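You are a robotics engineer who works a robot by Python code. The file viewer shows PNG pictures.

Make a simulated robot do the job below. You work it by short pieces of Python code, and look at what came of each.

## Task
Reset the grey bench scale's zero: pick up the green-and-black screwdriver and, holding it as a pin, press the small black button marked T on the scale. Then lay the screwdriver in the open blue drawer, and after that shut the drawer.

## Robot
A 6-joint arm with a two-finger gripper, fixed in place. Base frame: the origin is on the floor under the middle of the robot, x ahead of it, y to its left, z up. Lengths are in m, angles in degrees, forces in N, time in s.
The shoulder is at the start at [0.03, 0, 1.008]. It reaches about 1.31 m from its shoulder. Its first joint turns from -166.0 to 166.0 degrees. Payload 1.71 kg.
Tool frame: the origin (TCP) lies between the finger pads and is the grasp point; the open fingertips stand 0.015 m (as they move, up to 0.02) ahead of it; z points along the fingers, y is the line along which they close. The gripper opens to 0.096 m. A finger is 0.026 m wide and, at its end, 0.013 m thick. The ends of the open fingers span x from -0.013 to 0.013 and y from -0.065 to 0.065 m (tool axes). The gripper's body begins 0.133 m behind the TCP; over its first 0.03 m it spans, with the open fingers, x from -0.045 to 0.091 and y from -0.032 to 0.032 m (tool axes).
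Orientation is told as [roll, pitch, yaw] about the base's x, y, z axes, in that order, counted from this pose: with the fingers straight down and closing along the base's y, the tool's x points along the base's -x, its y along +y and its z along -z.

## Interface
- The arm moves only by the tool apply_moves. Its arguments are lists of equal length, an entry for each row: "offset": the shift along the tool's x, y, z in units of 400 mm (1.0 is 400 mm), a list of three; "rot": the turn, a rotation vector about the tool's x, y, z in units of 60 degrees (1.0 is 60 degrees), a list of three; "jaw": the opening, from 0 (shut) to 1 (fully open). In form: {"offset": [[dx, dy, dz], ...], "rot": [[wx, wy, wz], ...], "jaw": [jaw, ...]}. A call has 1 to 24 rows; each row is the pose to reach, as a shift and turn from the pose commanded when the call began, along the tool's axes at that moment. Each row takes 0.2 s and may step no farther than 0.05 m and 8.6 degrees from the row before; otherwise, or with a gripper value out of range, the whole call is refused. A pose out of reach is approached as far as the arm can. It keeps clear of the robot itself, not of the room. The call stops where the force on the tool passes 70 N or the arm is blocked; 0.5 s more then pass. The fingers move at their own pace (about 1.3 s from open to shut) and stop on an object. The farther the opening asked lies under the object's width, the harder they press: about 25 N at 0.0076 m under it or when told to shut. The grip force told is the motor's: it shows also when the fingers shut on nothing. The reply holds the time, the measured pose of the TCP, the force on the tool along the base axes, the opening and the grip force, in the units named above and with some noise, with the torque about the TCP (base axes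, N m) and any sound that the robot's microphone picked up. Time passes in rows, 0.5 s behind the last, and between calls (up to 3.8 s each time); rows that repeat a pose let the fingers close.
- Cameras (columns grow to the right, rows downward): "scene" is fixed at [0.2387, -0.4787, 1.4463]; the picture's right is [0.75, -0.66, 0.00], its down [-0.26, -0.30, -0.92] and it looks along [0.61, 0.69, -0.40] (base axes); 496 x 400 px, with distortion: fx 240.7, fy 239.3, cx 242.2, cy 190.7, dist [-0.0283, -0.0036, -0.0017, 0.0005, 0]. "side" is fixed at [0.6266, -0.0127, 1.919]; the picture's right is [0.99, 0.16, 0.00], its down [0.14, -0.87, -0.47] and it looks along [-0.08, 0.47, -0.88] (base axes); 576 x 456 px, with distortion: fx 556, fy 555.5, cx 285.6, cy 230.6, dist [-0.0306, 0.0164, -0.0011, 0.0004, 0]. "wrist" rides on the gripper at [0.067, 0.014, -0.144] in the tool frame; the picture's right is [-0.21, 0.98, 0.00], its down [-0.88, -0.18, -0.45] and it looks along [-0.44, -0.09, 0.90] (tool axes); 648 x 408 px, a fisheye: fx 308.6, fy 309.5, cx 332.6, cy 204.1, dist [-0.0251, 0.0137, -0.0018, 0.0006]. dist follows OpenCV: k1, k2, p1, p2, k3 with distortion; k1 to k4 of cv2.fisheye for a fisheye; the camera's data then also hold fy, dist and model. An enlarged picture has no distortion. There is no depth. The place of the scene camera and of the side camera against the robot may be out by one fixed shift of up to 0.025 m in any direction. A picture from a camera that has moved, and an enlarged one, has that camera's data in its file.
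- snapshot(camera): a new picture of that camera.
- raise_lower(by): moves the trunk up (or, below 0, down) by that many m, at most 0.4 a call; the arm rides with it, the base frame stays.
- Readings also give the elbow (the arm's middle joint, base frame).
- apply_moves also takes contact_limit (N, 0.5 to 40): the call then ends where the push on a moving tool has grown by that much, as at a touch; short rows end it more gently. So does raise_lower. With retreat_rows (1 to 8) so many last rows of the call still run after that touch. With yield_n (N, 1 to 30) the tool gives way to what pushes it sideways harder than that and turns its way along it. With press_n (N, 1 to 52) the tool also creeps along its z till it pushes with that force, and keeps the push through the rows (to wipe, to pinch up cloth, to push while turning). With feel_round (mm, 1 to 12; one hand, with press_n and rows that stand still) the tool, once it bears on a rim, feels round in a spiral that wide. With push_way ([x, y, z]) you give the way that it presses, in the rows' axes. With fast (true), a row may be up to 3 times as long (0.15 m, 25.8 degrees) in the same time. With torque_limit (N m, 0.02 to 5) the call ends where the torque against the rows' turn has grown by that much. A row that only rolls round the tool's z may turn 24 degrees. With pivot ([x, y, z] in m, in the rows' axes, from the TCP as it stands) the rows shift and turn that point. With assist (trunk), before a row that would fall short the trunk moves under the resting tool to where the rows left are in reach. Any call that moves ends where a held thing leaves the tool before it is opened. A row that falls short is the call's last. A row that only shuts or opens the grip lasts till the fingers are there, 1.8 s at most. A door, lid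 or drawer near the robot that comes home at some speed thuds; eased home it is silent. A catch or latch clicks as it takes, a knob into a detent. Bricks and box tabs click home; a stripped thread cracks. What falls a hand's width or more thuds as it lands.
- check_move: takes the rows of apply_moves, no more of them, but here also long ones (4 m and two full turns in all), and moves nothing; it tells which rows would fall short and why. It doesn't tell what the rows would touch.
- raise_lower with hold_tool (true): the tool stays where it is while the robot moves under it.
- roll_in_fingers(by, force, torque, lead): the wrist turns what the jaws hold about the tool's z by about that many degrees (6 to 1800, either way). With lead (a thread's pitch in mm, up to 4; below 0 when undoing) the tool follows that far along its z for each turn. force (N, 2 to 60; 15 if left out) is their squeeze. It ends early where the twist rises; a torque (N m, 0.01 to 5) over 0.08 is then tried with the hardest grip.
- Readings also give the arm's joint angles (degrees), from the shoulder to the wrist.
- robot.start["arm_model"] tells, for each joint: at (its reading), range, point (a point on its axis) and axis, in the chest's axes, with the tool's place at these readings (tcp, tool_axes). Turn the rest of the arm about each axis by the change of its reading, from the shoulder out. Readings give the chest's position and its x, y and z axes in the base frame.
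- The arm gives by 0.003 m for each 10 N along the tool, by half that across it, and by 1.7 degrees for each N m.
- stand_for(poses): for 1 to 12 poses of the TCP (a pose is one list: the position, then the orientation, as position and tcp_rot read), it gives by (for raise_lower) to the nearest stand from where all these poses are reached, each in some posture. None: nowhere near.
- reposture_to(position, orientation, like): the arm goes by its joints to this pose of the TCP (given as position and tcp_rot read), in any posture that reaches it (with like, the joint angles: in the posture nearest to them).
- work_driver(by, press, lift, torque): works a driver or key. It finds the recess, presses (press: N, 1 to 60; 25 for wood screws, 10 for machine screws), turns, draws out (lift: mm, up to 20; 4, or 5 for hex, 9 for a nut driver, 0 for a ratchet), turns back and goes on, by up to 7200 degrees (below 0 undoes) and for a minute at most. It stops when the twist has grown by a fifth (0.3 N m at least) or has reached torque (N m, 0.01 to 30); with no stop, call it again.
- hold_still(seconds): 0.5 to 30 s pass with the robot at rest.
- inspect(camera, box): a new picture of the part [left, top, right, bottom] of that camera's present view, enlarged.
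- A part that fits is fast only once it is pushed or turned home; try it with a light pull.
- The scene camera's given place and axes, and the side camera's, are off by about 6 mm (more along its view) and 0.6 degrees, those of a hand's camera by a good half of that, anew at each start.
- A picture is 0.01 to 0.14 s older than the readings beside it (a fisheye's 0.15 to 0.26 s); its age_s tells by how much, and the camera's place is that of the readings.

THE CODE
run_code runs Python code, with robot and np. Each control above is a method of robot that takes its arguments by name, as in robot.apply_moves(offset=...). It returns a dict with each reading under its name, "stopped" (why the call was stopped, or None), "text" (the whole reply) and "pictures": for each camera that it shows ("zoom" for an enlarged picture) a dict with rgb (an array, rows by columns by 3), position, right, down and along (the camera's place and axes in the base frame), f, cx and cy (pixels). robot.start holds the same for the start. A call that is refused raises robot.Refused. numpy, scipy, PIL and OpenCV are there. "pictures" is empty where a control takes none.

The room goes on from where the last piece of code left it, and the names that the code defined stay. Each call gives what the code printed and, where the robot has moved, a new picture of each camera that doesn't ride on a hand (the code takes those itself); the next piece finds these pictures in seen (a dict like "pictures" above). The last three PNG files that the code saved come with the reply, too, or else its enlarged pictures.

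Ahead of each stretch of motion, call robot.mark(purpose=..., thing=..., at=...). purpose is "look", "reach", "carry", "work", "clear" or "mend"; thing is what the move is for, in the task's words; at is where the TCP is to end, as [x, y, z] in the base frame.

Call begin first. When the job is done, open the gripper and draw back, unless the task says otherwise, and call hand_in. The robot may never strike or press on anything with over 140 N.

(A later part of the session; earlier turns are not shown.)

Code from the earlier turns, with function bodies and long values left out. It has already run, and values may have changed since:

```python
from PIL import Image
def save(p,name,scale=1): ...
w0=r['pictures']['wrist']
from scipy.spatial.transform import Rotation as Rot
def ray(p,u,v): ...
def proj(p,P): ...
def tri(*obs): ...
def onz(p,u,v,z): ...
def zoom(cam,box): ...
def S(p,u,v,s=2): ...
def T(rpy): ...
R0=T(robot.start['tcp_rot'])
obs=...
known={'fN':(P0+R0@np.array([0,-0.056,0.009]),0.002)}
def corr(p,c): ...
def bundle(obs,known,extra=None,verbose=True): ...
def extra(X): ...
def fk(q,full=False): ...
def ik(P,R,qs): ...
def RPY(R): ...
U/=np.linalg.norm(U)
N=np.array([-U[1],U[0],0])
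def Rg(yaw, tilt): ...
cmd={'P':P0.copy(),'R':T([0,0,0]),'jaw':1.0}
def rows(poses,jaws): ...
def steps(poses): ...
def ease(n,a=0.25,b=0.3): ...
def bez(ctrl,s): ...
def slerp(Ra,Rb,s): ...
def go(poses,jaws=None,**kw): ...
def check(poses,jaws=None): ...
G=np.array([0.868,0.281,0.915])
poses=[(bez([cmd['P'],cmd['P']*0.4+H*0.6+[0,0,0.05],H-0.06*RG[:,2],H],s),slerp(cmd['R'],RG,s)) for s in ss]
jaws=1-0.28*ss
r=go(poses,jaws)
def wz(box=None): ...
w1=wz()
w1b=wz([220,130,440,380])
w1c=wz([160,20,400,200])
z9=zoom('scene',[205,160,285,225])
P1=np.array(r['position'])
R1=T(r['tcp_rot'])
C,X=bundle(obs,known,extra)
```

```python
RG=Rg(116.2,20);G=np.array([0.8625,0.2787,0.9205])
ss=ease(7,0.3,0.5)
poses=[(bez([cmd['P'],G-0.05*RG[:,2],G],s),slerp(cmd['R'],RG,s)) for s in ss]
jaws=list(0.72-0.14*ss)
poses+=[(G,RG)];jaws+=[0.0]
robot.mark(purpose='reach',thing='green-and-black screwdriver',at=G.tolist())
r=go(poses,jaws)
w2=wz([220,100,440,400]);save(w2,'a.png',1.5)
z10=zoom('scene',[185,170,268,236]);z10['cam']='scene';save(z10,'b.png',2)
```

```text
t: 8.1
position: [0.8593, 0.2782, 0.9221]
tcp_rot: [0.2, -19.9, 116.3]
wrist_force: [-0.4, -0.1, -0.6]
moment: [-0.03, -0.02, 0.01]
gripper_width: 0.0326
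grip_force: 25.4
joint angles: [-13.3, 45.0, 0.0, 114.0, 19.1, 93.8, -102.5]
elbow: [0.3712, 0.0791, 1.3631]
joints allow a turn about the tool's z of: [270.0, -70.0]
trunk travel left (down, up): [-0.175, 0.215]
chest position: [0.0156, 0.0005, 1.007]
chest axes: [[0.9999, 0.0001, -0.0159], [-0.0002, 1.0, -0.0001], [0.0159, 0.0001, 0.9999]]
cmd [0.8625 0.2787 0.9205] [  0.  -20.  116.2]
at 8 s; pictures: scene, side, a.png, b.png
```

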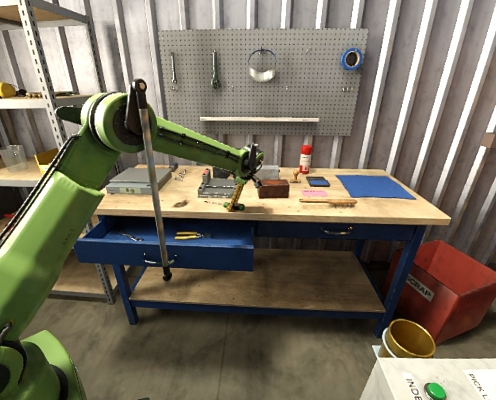

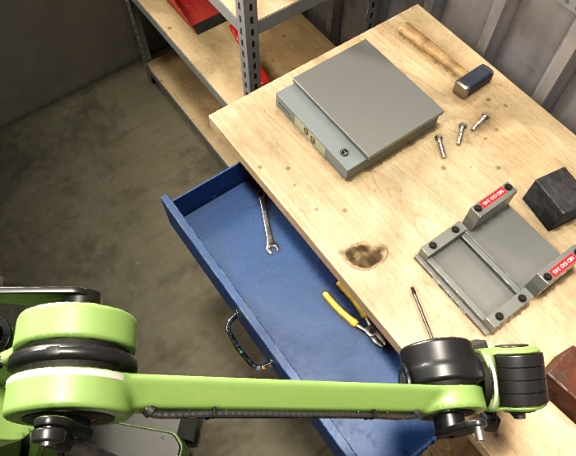

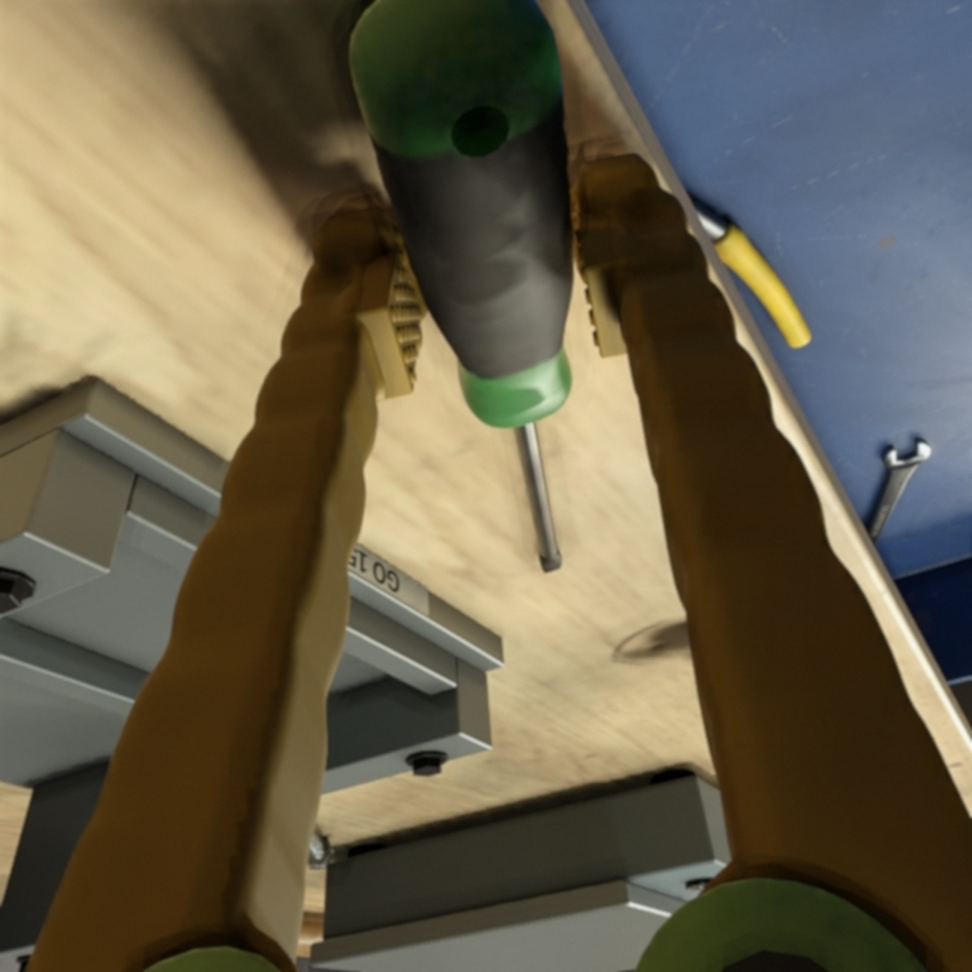

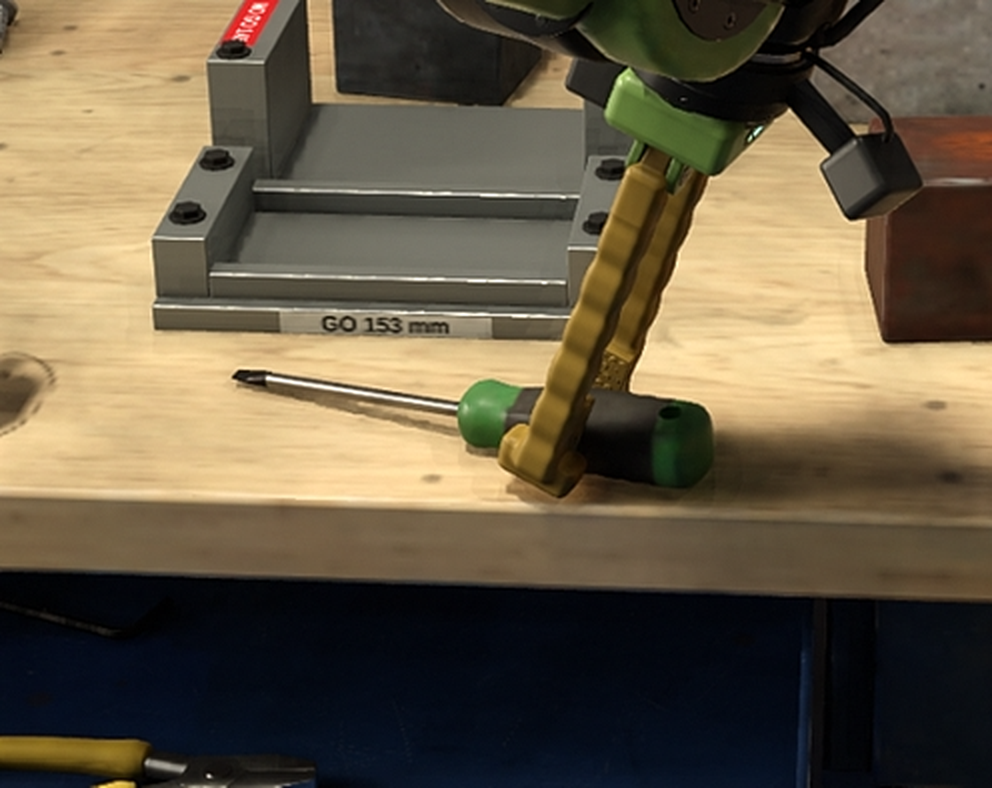

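```python
z11=zoom('side',[375,270,471,346]);z11['cam']='side';save(z11,'a.png',2)
print(np.round(proj(corr(z11,C),X['tip'])*2))
P2=np.array(r['position']);R2=w2['Rt']
t,e=tri(S(corr(z10,C),233,376),S(corr(w2,C),552,569,1.5));print(t,e,R2.T@(t-P2))
h,e=tri(S(corr(z10,C),670,412),S(corr(w2,C),480,131,1.5));print(h,e,R2.T@(h-P2))
```

```text
[395. 208.]
[0.79744528 0.42731616 0.89921173] [0.0008, 0.0008] [-0.14360743 -0.01100943  0.07641831]
[0.87299928 0.24066826 0.92885845] [0.0001, 0.0001] [ 0.03502384  0.00444678 -0.01988536]
at 8 s; pictures: a.png
```

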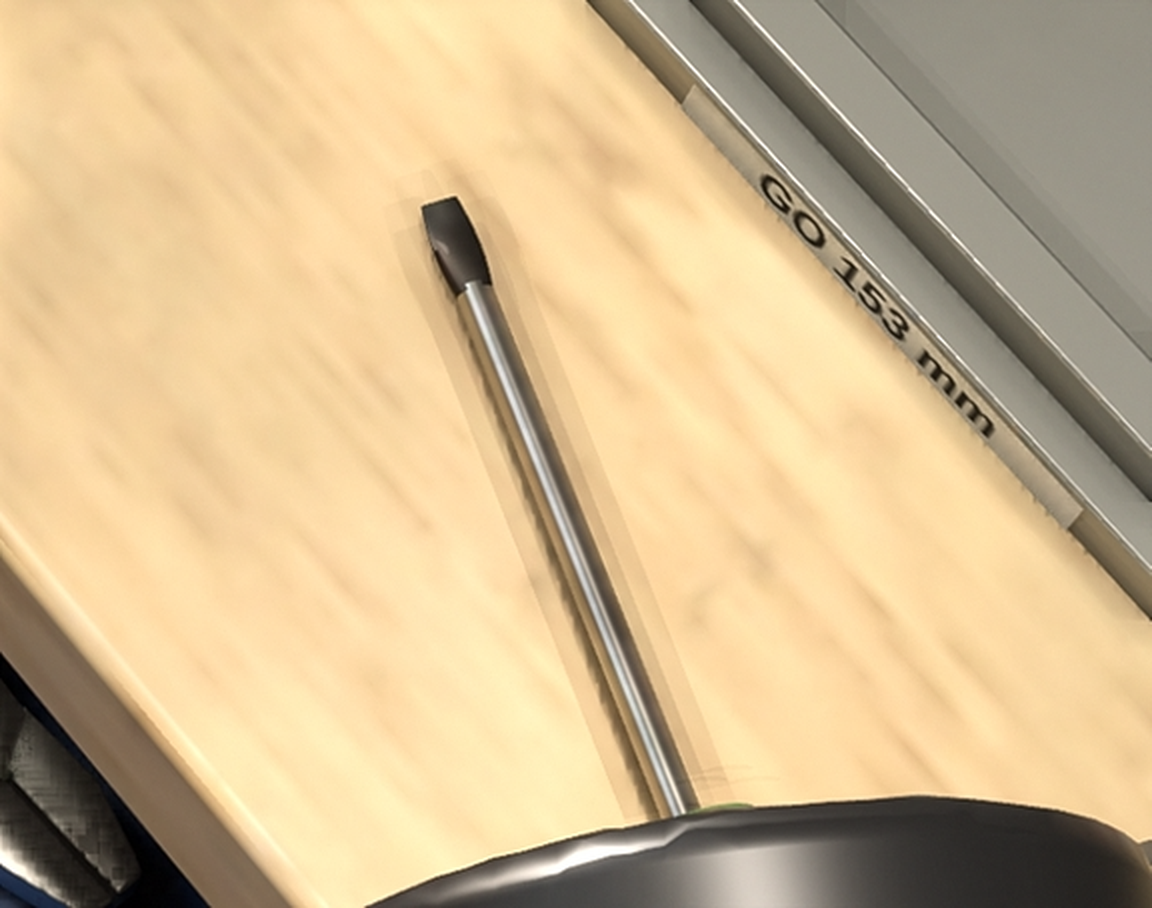

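```python
t,e=tri(S(corr(z10,C),233,376),S(corr(w2,C),552,569,1.5),S(corr(z11,C),439,201));tipT=R2.T@(t-P2);print(t,e,tipT)
b,e=tri(S(corr(z10,C),266,379),S(corr(z11,C),476,288));print(b,e,R2.T@(b-P2))
axT=tipT-np.array([0,0,0.011]);axT/=np.linalg.norm(axT);print(axT)
def Rpress(psi):
    R=Rg(psi+180,-66);a=R@axT;v=np.cross(a,[0,0,-1.]);return Rot.from_rotvec(v/np.linalg.norm(v)*np.arcsin(np.linalg.norm(v))).as_matrix()@R
RP=Rpress(0);print(RPY(RP),RP@axT)
B=X['button'].copy()
t0=cmd['P']+cmd['R']@tipT;t1=B+[0,0,0.03]
ss=ease(22,0.25,0.35)
poses=[];q=np.array([-13,45,0,59,19,82,-103.])
for s in ss:
    sr=np.clip((s-0.04)/0.9,0,1);sr=0.5*sr+0.5*(3*sr**2-2*sr**3)
    R=slerp(cmd['R'],RP,sr);tp=bez([t0,t0+[0,0,0.14],t1+[0.02,-0.04,0.08],t1],s)
    poses.append((tp-R@tipT,R));q,e=ik(*poses[-1],q);print(tp.round(3),poses[-1][0].round(3),q.round(0),round(e,4))
check(poses)
```

```text
[0.7974957  0.42596247 0.89964958] [0.0009, 0.0011, 0.0007] [-0.14259581 -0.01045135  0.07558665]
[0.80368589 0.41068938 0.90123841] [0.0007, 0.0007] [-0.12768996 -0.00919501  0.06849199]
[-0.90889482 -0.0666161   0.41167037]
[   9.19186974   65.3530683  -171.62087085] [-8.84477889e-18 -1.13924212e-17 -1.00000000e+00]
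[0.801 0.427 0.902] [0.862 0.279 0.924] [ -13.   47.    0.   57.   20.   81. -107.] 0.0
[0.801 0.427 0.912] [0.862 0.279 0.934] [ -13.   47.    0.   57.   20.   82. -107.] 0.0
[0.799 0.43  0.926] [0.862 0.283 0.952] [ -14.   46.   -0.   56.   18.   82. -107.] 0.0
[0.795 0.435 0.943] [0.862 0.292 0.977] [ -15.   44.    0.   56.   16.   82. -107.] 0.0
[0.789 0.445 0.961] [0.86  0.306 1.005] [ -17.   42.    0.   56.   12.   82. -108.] 0.0
[0.781 0.457 0.977] [0.855 0.326 1.034] [ -19.   40.    0.   56.    8.   80. -108.] 0.0
[0.77  0.473 0.991] [0.847 0.35  1.063] [ -22.   37.    0.   57.    3.   78. -109.] 0.0
[0.759 0.49  1.002] [0.836 0.378 1.089] [ -26.   35.    0.   58.   -2.   76. -109.] 0.0
[0.746 0.509 1.011] [0.821 0.409 1.113] [ -30.   33.    0.   59.   -9.   74. -109.] 0.0
[0.732 0.529 1.018] [0.804 0.442 1.134] [ -34.   31.    0.   61.  -15.   71. -108.] 0.0
[0.718 0.55  1.023] [0.783 0.477 1.152] [ -38.   29.    0.   62.  -23.   69. -107.] 0.0
[0.704 0.571 1.025] [0.76  0.512 1.165] [ -42.   28.    0.   64.  -30.   66. -105.] 0.0
[0.691 0.592 1.025] [0.736 0.546 1.174] [ -47.   28.    0.   66.  -38.   64. -103.] 0.0
[0.678 0.612 1.023] [0.711 0.578 1.178] [ -51.   27.    0.   68.  -45.   63. -101.] 0.0
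[0.666 0.631 1.019] [0.687 0.608 1.178] [-54.  27.   0.  70. -52.  62. -99.] 0.0
[0.655 0.647 1.013] [0.665 0.634 1.174] [-57.  28.   0.  71. -58.  61. -97.] 0.0
[0.646 0.661 1.006] [0.647 0.654 1.167] [-59.  29.   0.  73. -64.  61. -95.] 0.0
[0.64  0.672 0.998] [0.634 0.669 1.16 ] [-61.  29.   0.  73. -67.  61. -93.] 0.0
[0.636 0.679 0.99 ] [0.626 0.679 1.152] [-62.  30.   0.  74. -70.  61. -92.] 0.0
[0.633 0.683 0.984] [0.623 0.684 1.146] [-62.  30.   0.  74. -70.  61. -91.] 0.0
[0.632 0.686 0.98 ] [0.622 0.686 1.142] [-62.  31.   0.  74. -70.  61. -91.] 0.0
[0.632 0.686 0.979] [0.622 0.687 1.14 ] [-62.  31.   0.  74. -70.  61. -91.] 0.0
steps (np.float64(0.043966774008128436), np.float64(8.450413032685342))
every row is in reach
at 8 s; pictures: scene, side
```

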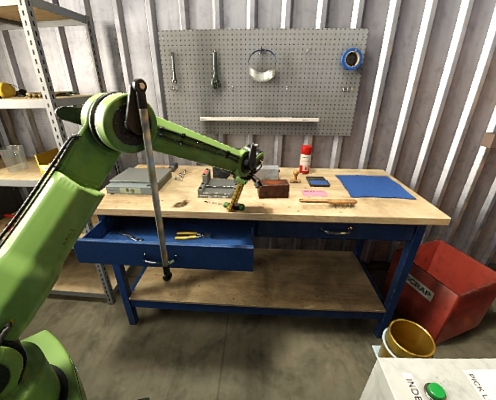

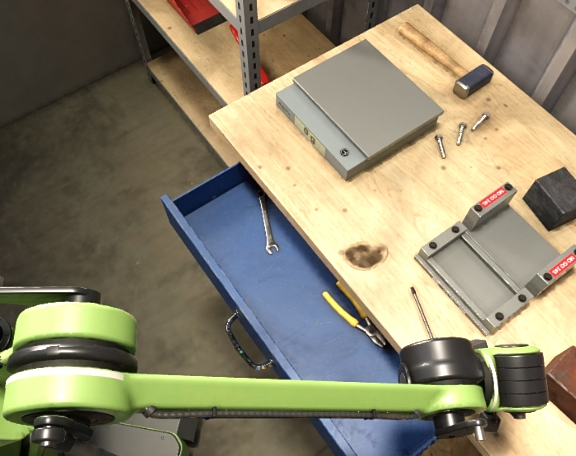

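```python
sc=dict(robot.start['pictures']['scene']);sc['cam']='scene';sd=dict(robot.start['pictures']['side']);sd['cam']='side'
o1,d1=ray(corr(sc,C),67,155);o2,d2=ray(corr(sd,C),250,50)
ab=np.linalg.solve(np.array([d1[:2],-d2[:2]]).T,(o2-o1)[:2]);post=o1+ab[0]*d1;print('post',post,post@U,post@N)
print('bench left corner',onz(corr(sd,C),209,116,0.896))
W=poses[-1][0]-0.252*poses[-1][1][:,2];print('wrist',W,W@U,W@N)
```

```text
post [0.353407   1.03910886 1.08669252] -0.4809396608759815 0.9865803493988897
bench left corner [0.31271111 0.77424887 0.896     ]
wrist [0.39228981 0.69352268 1.2440344 ] -0.2099447801551997 0.7686274741240987
at 8 s; pictures: none, as the robot has not moved
```

```python
robot.mark(purpose='carry',thing='green-and-black screwdriver, tip-down over the T button',at=poses[-1][0].tolist())
r=go(poses)
w3=wz([300,240,400,340]);save(w3,'a.png',1.5)
z12=zoom('scene',[108,140,191,206]);z12['cam']='scene';save(z12,'b.png',2)
z13=zoom('side',[295,100,391,176]);z13['cam']='side';save(z13,'c.png',2)
```

```text
t: 12.7
position: [0.619, 0.6868, 1.1412]
tcp_rot: [9.2, 64.9, -171.5]
wrist_force: [1.2, -0.4, -0.5]
moment: [-0.01, 0.0, 0.0]
gripper_width: 0.0326
grip_force: 25.1
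joint angles: [-63.8, 30.2, 0.0, 113.8, -64.0, 67.5, -104.8]
elbow: [0.1399, 0.2251, 1.4396]
joints allow a turn about the tool's z of: [270.0, -60.0]
trunk travel left (down, up): [-0.175, 0.215]
chest position: [0.0154, 0.0007, 1.007]
chest axes: [[0.9999, -0.0003, -0.0157], [0.0003, 1.0, -0.0003], [0.0157, 0.0003, 0.9999]]
cmd [0.6218 0.6866 1.1403] [   9.2   65.4 -171.6]
at 13 s; pictures: scene, side, a.png, b.png, c.png
```

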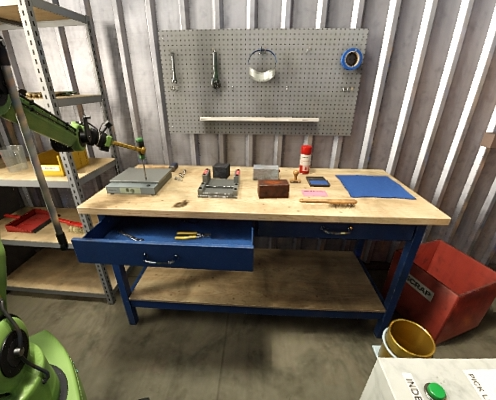

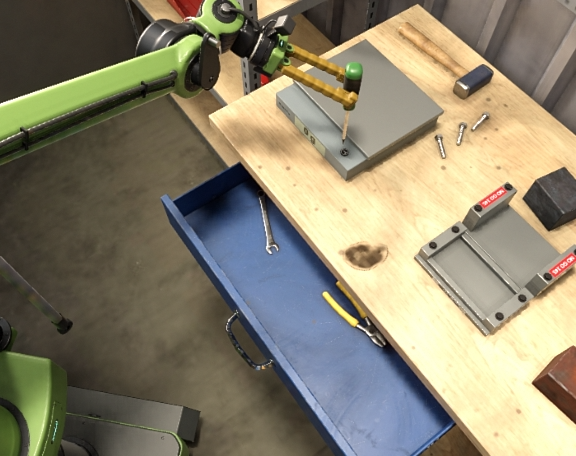

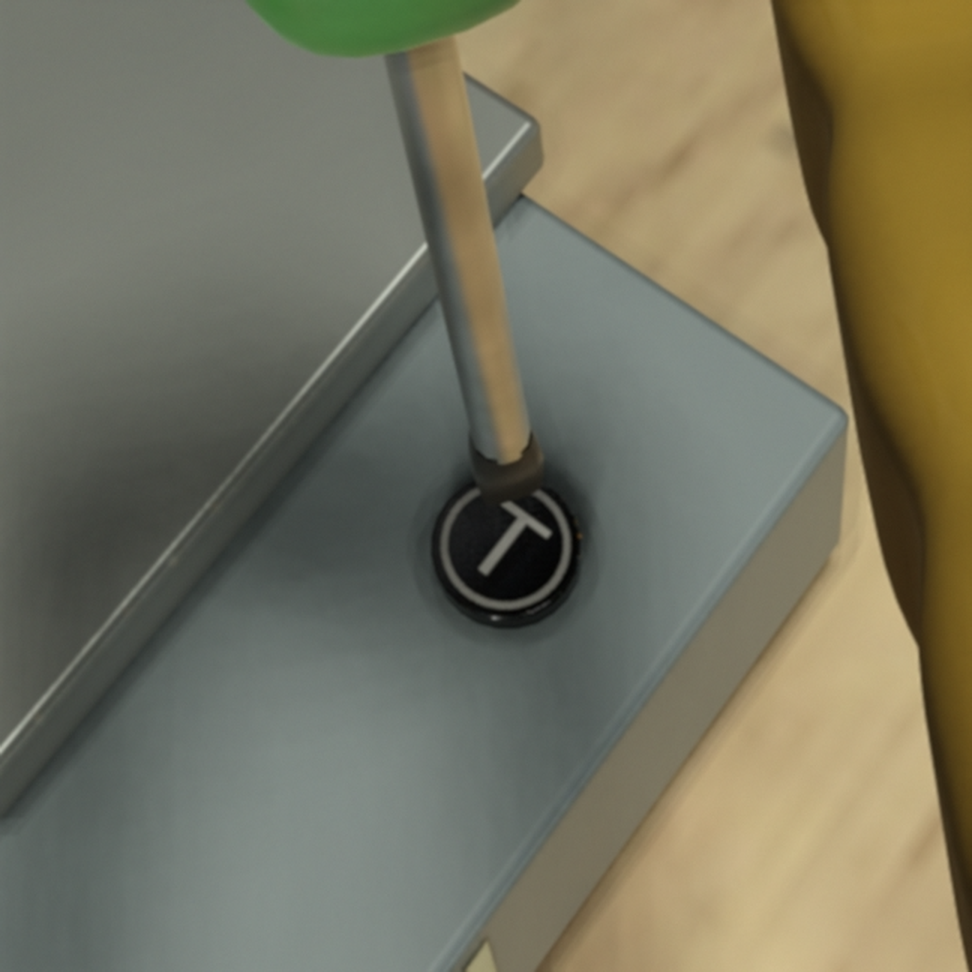

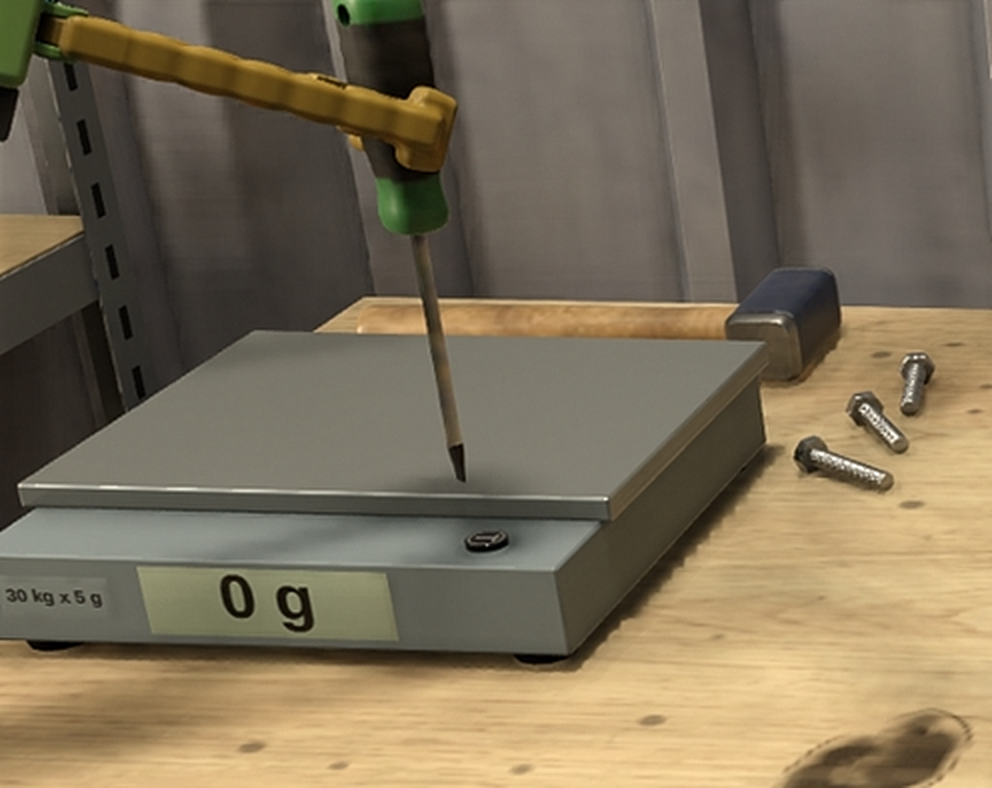

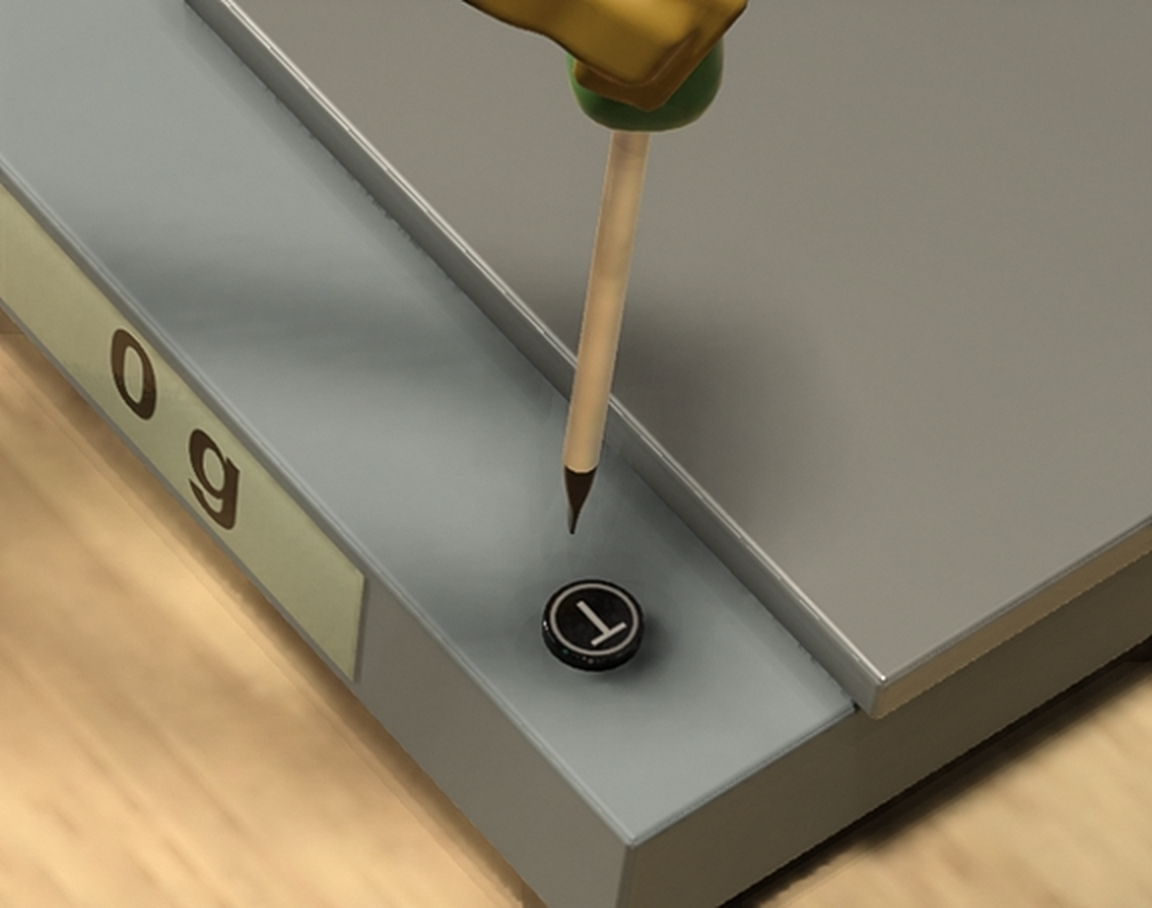

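```python
a,b_,c_=corr(z12,C),corr(z13,C),corr(w3,C)
for nm,ob in (('fixed',2),('all',3)):
    tp,e1=tri(*[S(a,463,481),S(b_,572,520),S(c_,511,497,1.5)][:ob]);bt,e2=tri(*[S(a,487,538),S(b_,594,620),S(c_,506,547,1.5)][:ob])
    print(nm,tp.round(4),e1,bt.round(4),e2,'diff',(bt-tp).round(4))
P3=np.array(r['position']);R3=w3['Rt'];print('pred tip',P3+R3@tipT,'tipT now',R3.T@(tp-P3))
bl,e=tri(S(a,456,446),S(b_,580,466));nk,e=tri(S(a,419,236),S(b_,630,131));print(bl,nk,e)
```

```text
fixed [0.6253 0.6846 0.9782] [0.0, 0.0] [0.6316 0.6854 0.9497] [0.0002, 0.0002] diff [ 0.0063  0.0008 -0.0285]
all [0.6268 0.6851 0.9786] [0.0015, 0.0016, 0.003] [0.633  0.6868 0.9494] [0.0011, 0.0016, 0.0025] diff [ 0.0062  0.0017 -0.0292]
pred tip [0.62778078 0.68676095 0.97970443] tipT now [-0.14409392 -0.00890377  0.07520774]
[0.62505424 0.68391189 0.99439396] [0.62417797 0.67813997 1.0880122 ] [0.0014, 0.0014]
at 13 s; pictures: none, as the robot has not moved
```

```python
Ps=cmd['P'].copy();Pe=Ps+np.array([0.0063,0.0012,-0.0248])
ss=ease(5,0.3,0.5)
poses=[(bez([Ps,Pe+[0,0,0.012],Pe],s),cmd['R']) for s in ss]
robot.mark(purpose='work',thing='T button on the scale, with the screwdriver tip',at=(Pe-[0,0,0.007]).tolist())
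r=go(poses)
def look3():
    w=wz([300,240,400,340]);save(w,'a.png',1.5)
    a=zoom('scene',[108,140,191,206]);a['cam']='scene'
    Image.fromarray(a['rgb'][220:300,195:295]).resize((1000,800),Image.LANCZOS).save('b.png')
    b=zoom('side',[295,100,391,176]);b['cam']='side'
    Image.fromarray(b['rgb'][260:350,245:345]).resize((1000,900),Image.LANCZOS).save('c.png')
    return w,a,b
L1=look3()
```

```text
t: 14.6
position: [0.627, 0.6885, 1.1166]
tcp_rot: [9.2, 65.2, -171.4]
wrist_force: [0.8, -0.4, -0.8]
moment: [0.0, 0.0, -0.02]
gripper_width: 0.0326
grip_force: 24.6
joint angles: [-63.4, 31.8, 0.0, 116.4, -64.4, 67.1, -104.7]
elbow: [0.1476, 0.2348, 1.4342]
joints allow a turn about the tool's z of: [270.0, -60.0]
trunk travel left (down, up): [-0.175, 0.215]
chest position: [0.0154, 0.0006, 1.007]
chest axes: [[0.9999, -0.0003, -0.0157], [0.0003, 1.0, -0.0001], [0.0157, 0.0001, 0.9999]]
cmd [0.6281 0.6878 1.1155] [   9.2   65.4 -171.6]
at 15 s; pictures: scene, side, a.png, b.png, c.png
```

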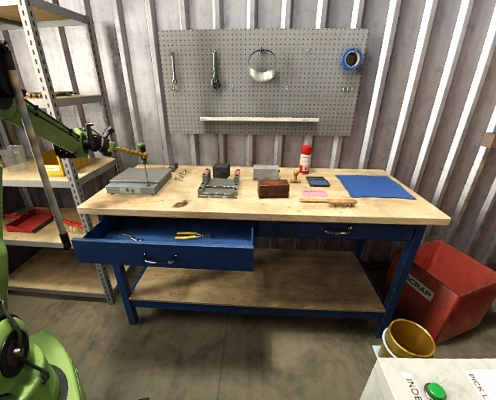

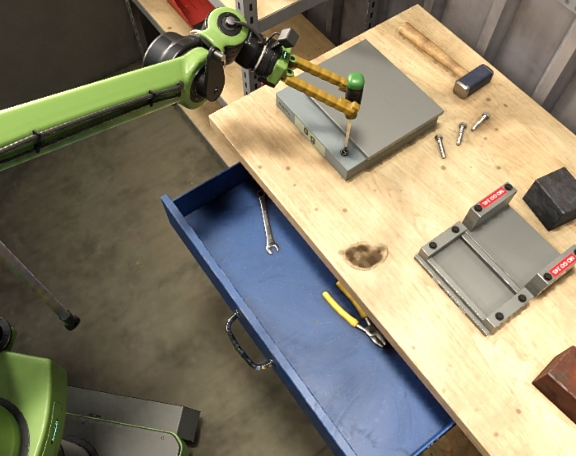

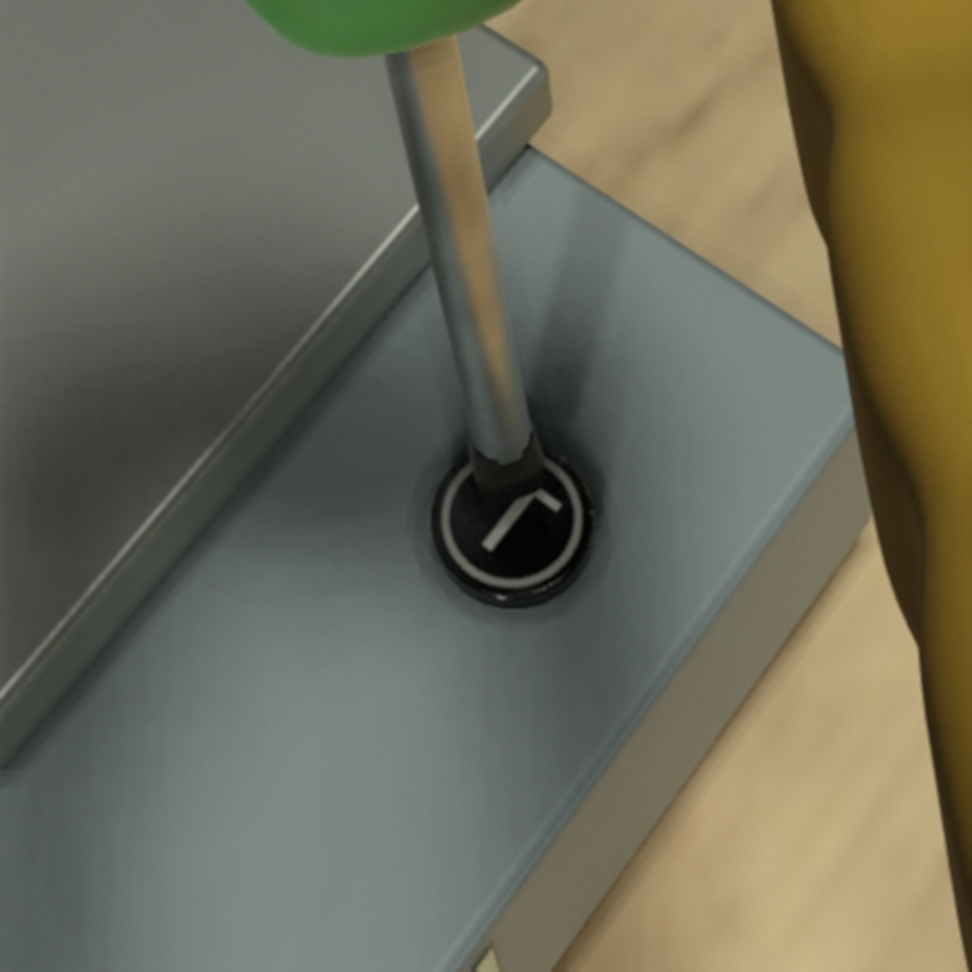

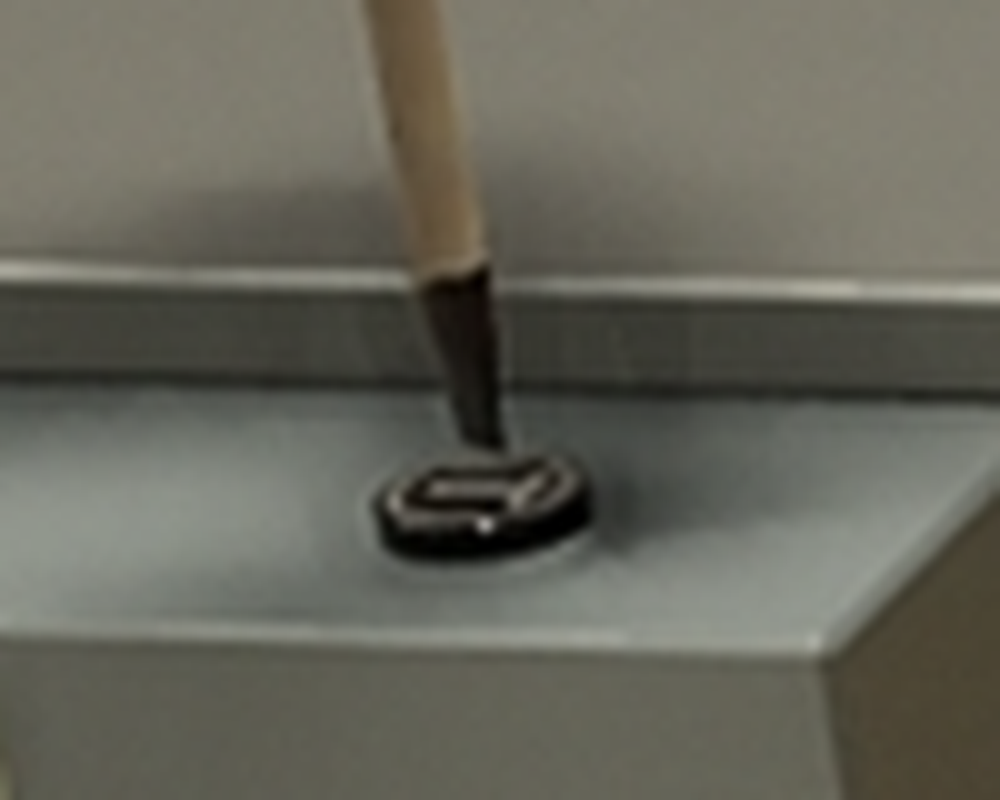

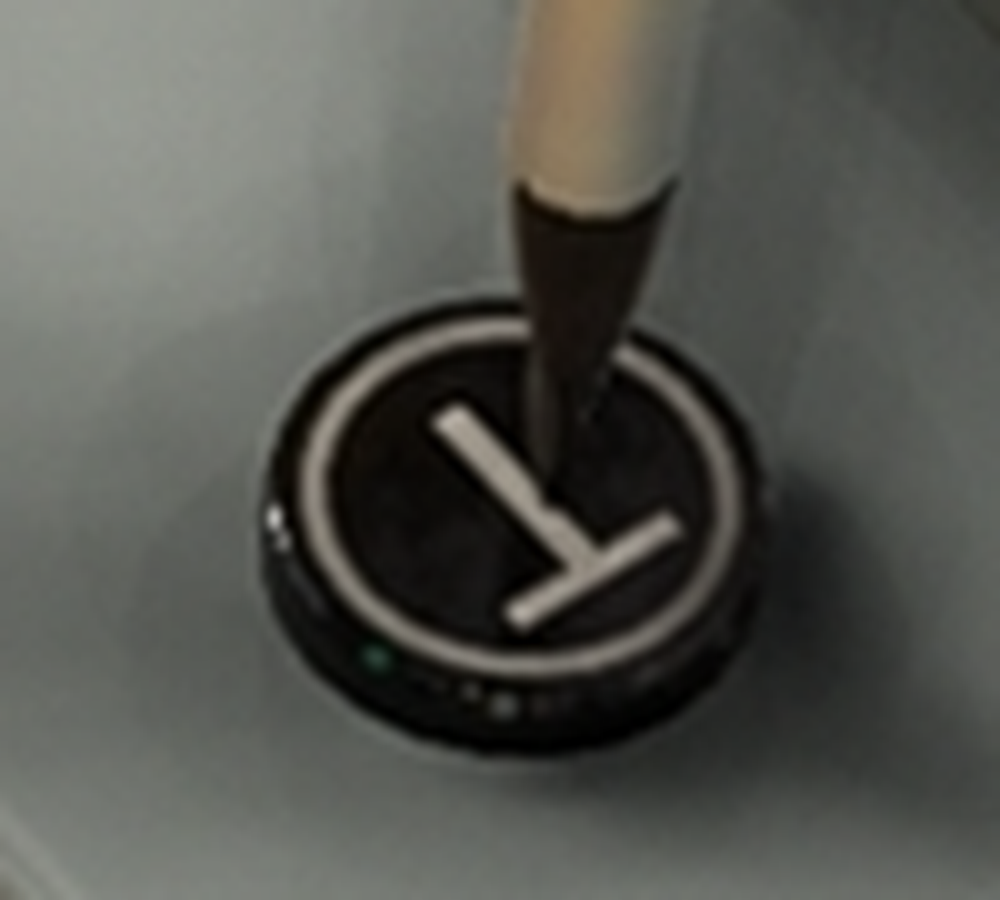

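```python
Ps=cmd['P'].copy()
poses=[(Ps+np.array([-0.0006*min(1,i/3),0,-0.0011*i]),cmd['R']) for i in range(1,13)]
r=go(poses,contact_limit=7)
L2=look3()
```

```text
t: 16.9
position: [0.6253, 0.6888, 1.1117]
tcp_rot: [8.9, 65.5, -171.8]
wrist_force: [-0.6, 0.5, 0.2]
moment: [0.04, -0.01, -0.03]
gripper_width: 0.0326
grip_force: 24.5
joint angles: [-63.5, 32.1, 0.0, 117.1, -64.6, 67.1, -104.5]
elbow: [0.1452, 0.2349, 1.4307]
joints allow a turn about the tool's z of: [270.0, -60.0]
trunk travel left (down, up): [-0.175, 0.215]
chest position: [0.0153, 0.0005, 1.007]
chest axes: [[0.9999, -0.0001, -0.0156], [0.0001, 1.0, -0.0001], [0.0156, 0.0001, 0.9999]]
heard: click
stopped in row 9: the force on the tool changed by as much as was asked; the commanded pose now lies on the row's line, as far along as the tool got
cmd [0.6253 0.6888 1.1117] [   8.9   65.5 -171.8]
at 17 s; pictures: scene, side, a.png, b.png, c.png
```

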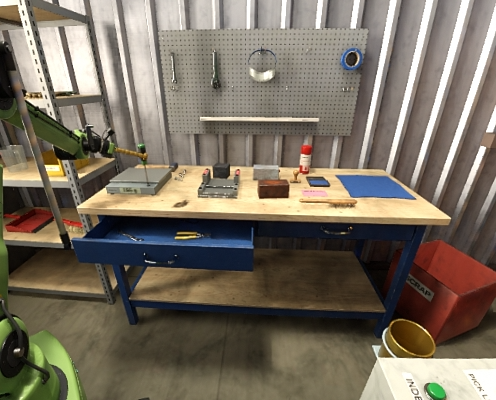

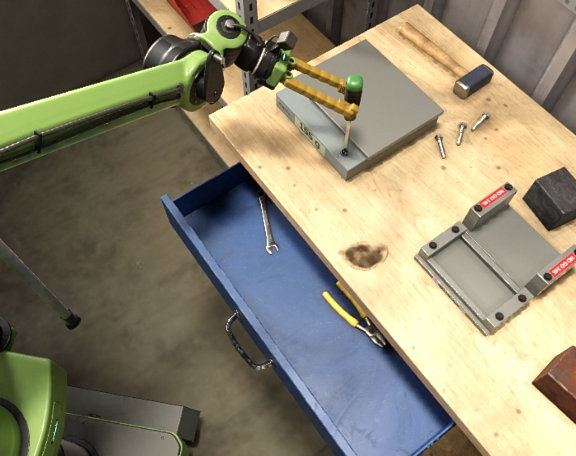

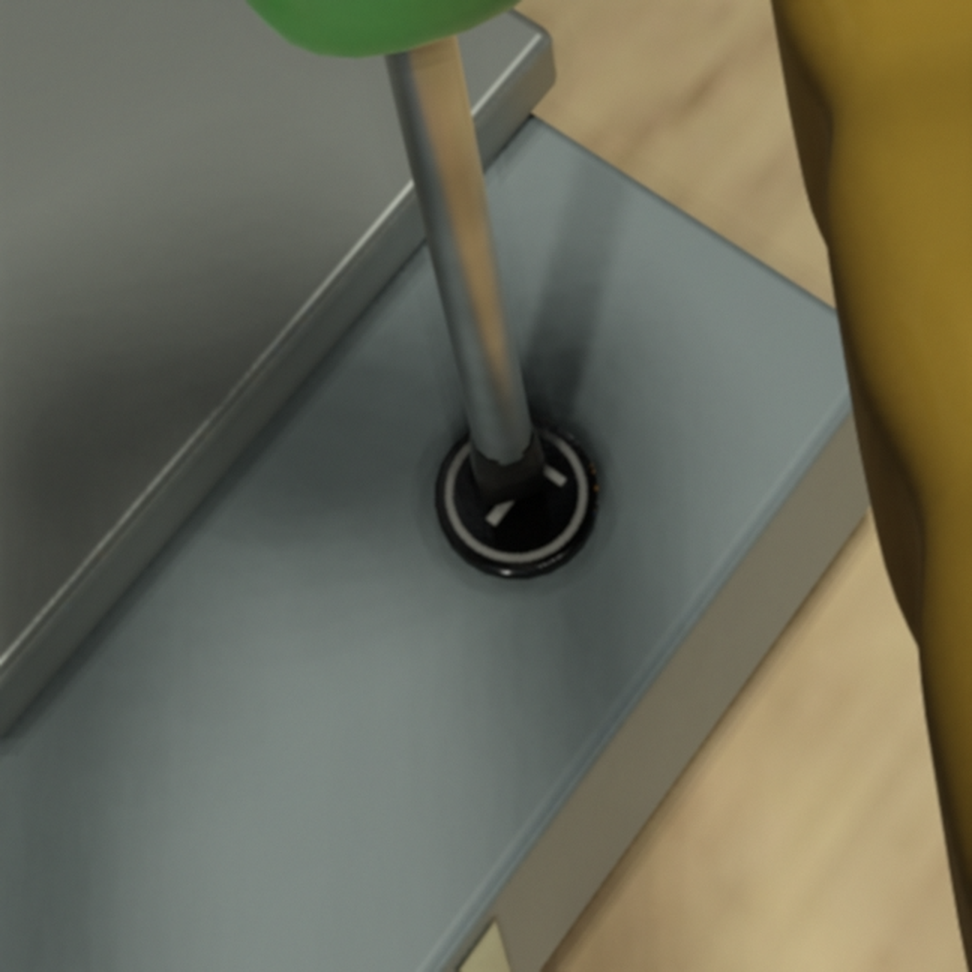

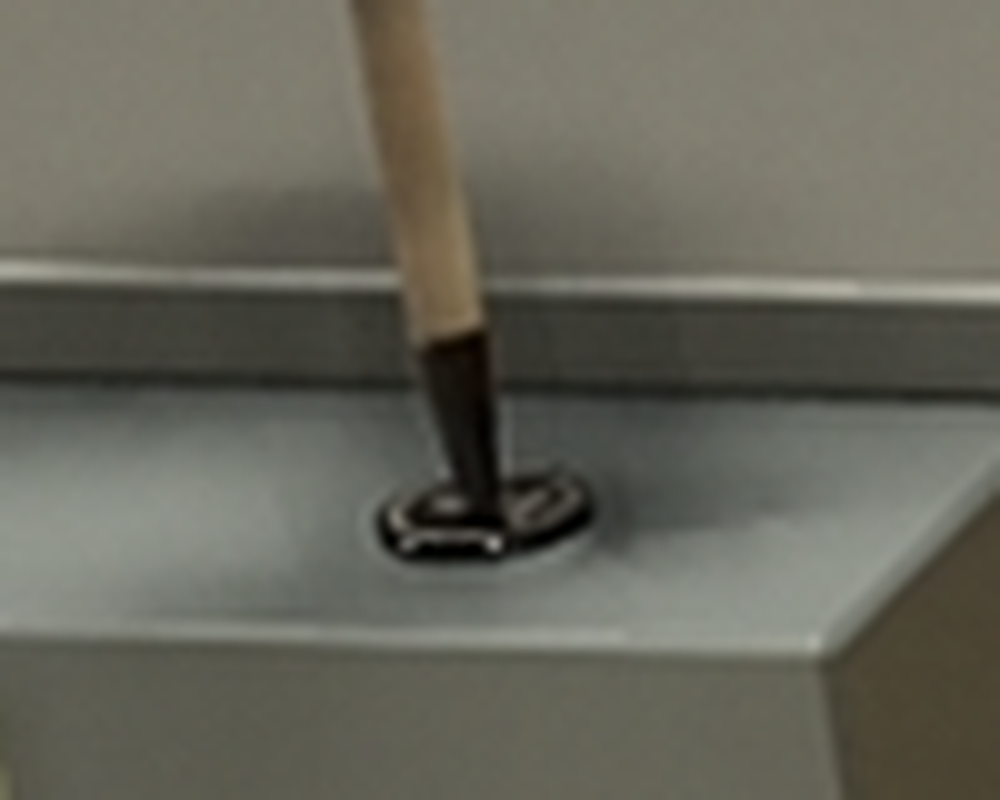

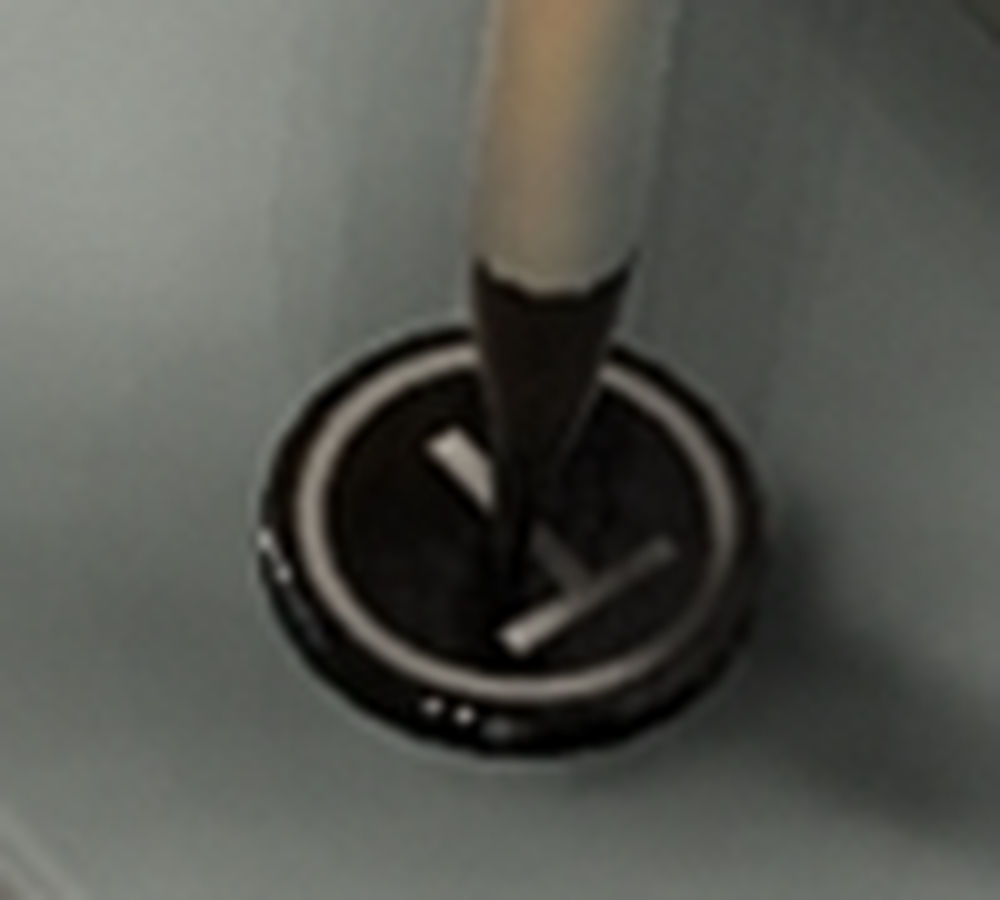

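```python
save(L2[1],'a.png',2)
d=zoom('scene',[108,160,191,226]);save(d,'b.png',2)
```

```text
at 17 s; pictures: a.png, b.png
```

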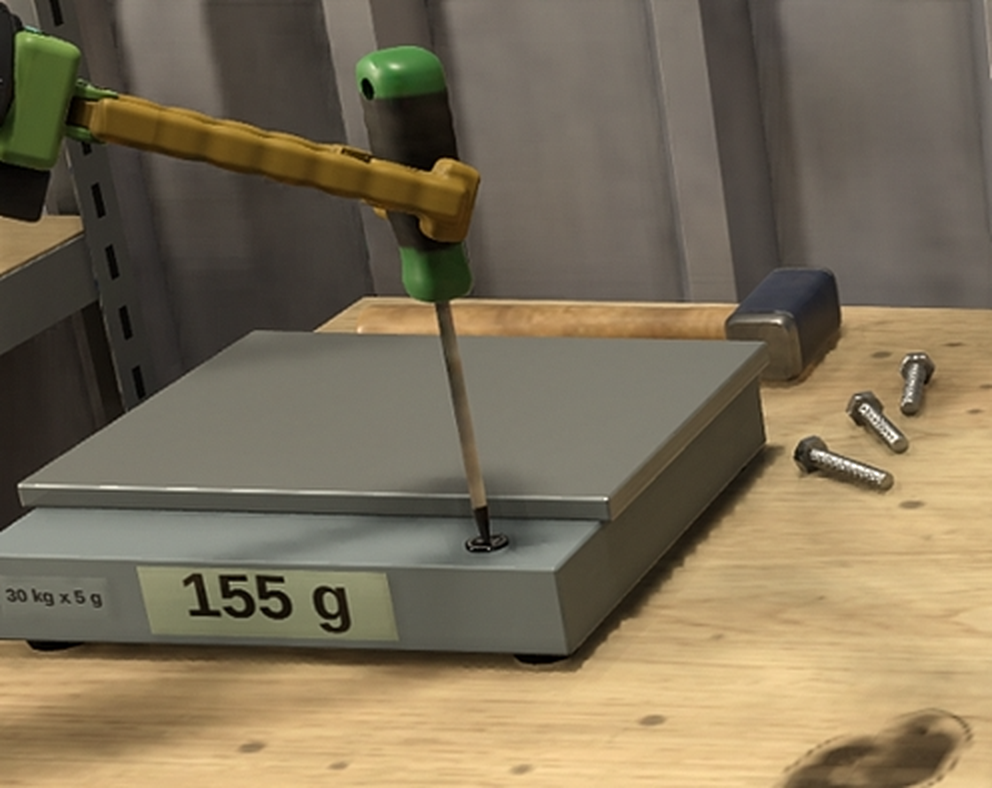

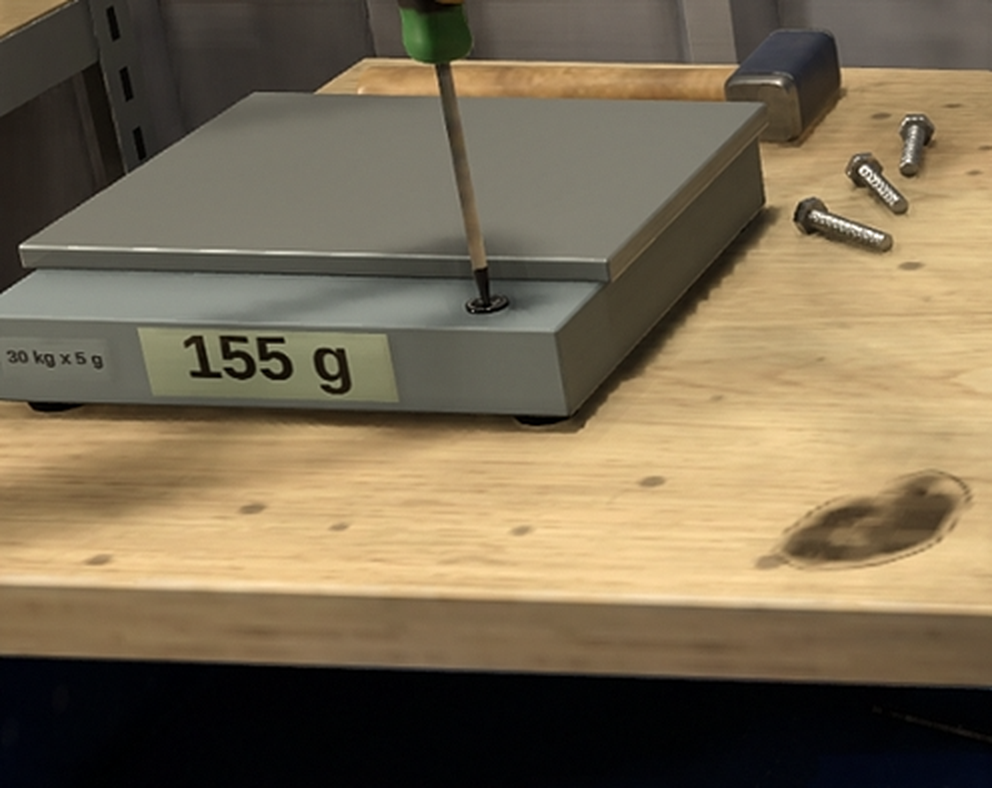

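```python
cmd['P']=np.array([0.6275,0.6878,1.111]);cmd['R']=RP.copy()
Ps=cmd['P'].copy();Pe=Ps+[0,0,0.04]
robot.mark(purpose='clear',thing='T button on the scale',at=Pe.tolist())
r=go([(Ps+(Pe-Ps)*s,RP) for s in ease(4,0.4,0.4)])
d=zoom('scene',[108,140,191,206]);save(d,'a.png',2)
```

```text
t: 18.1
position: [0.6253, 0.6872, 1.1528]
tcp_rot: [8.9, 65.4, -171.8]
wrist_force: [-0.7, -0.3, -1.2]
moment: [0.02, 0.0, 0.02]
gripper_width: 0.0326
grip_force: 25.4
joint angles: [-63.5, 30.0, 0.0, 112.8, -64.5, 67.1, -104.5]
elbow: [0.1388, 0.2186, 1.4421]
joints allow a turn about the tool's z of: [270.0, -60.0]
trunk travel left (down, up): [-0.175, 0.215]
chest position: [0.0153, 0.0005, 1.007]
chest axes: [[0.9999, -0.0001, -0.0156], [0.0001, 1.0, -0.0001], [0.0156, 0.0001, 0.9999]]
cmd [0.6275 0.6878 1.151 ] [   9.2   65.4 -171.6]
at 18 s; pictures: scene, side, a.png
```

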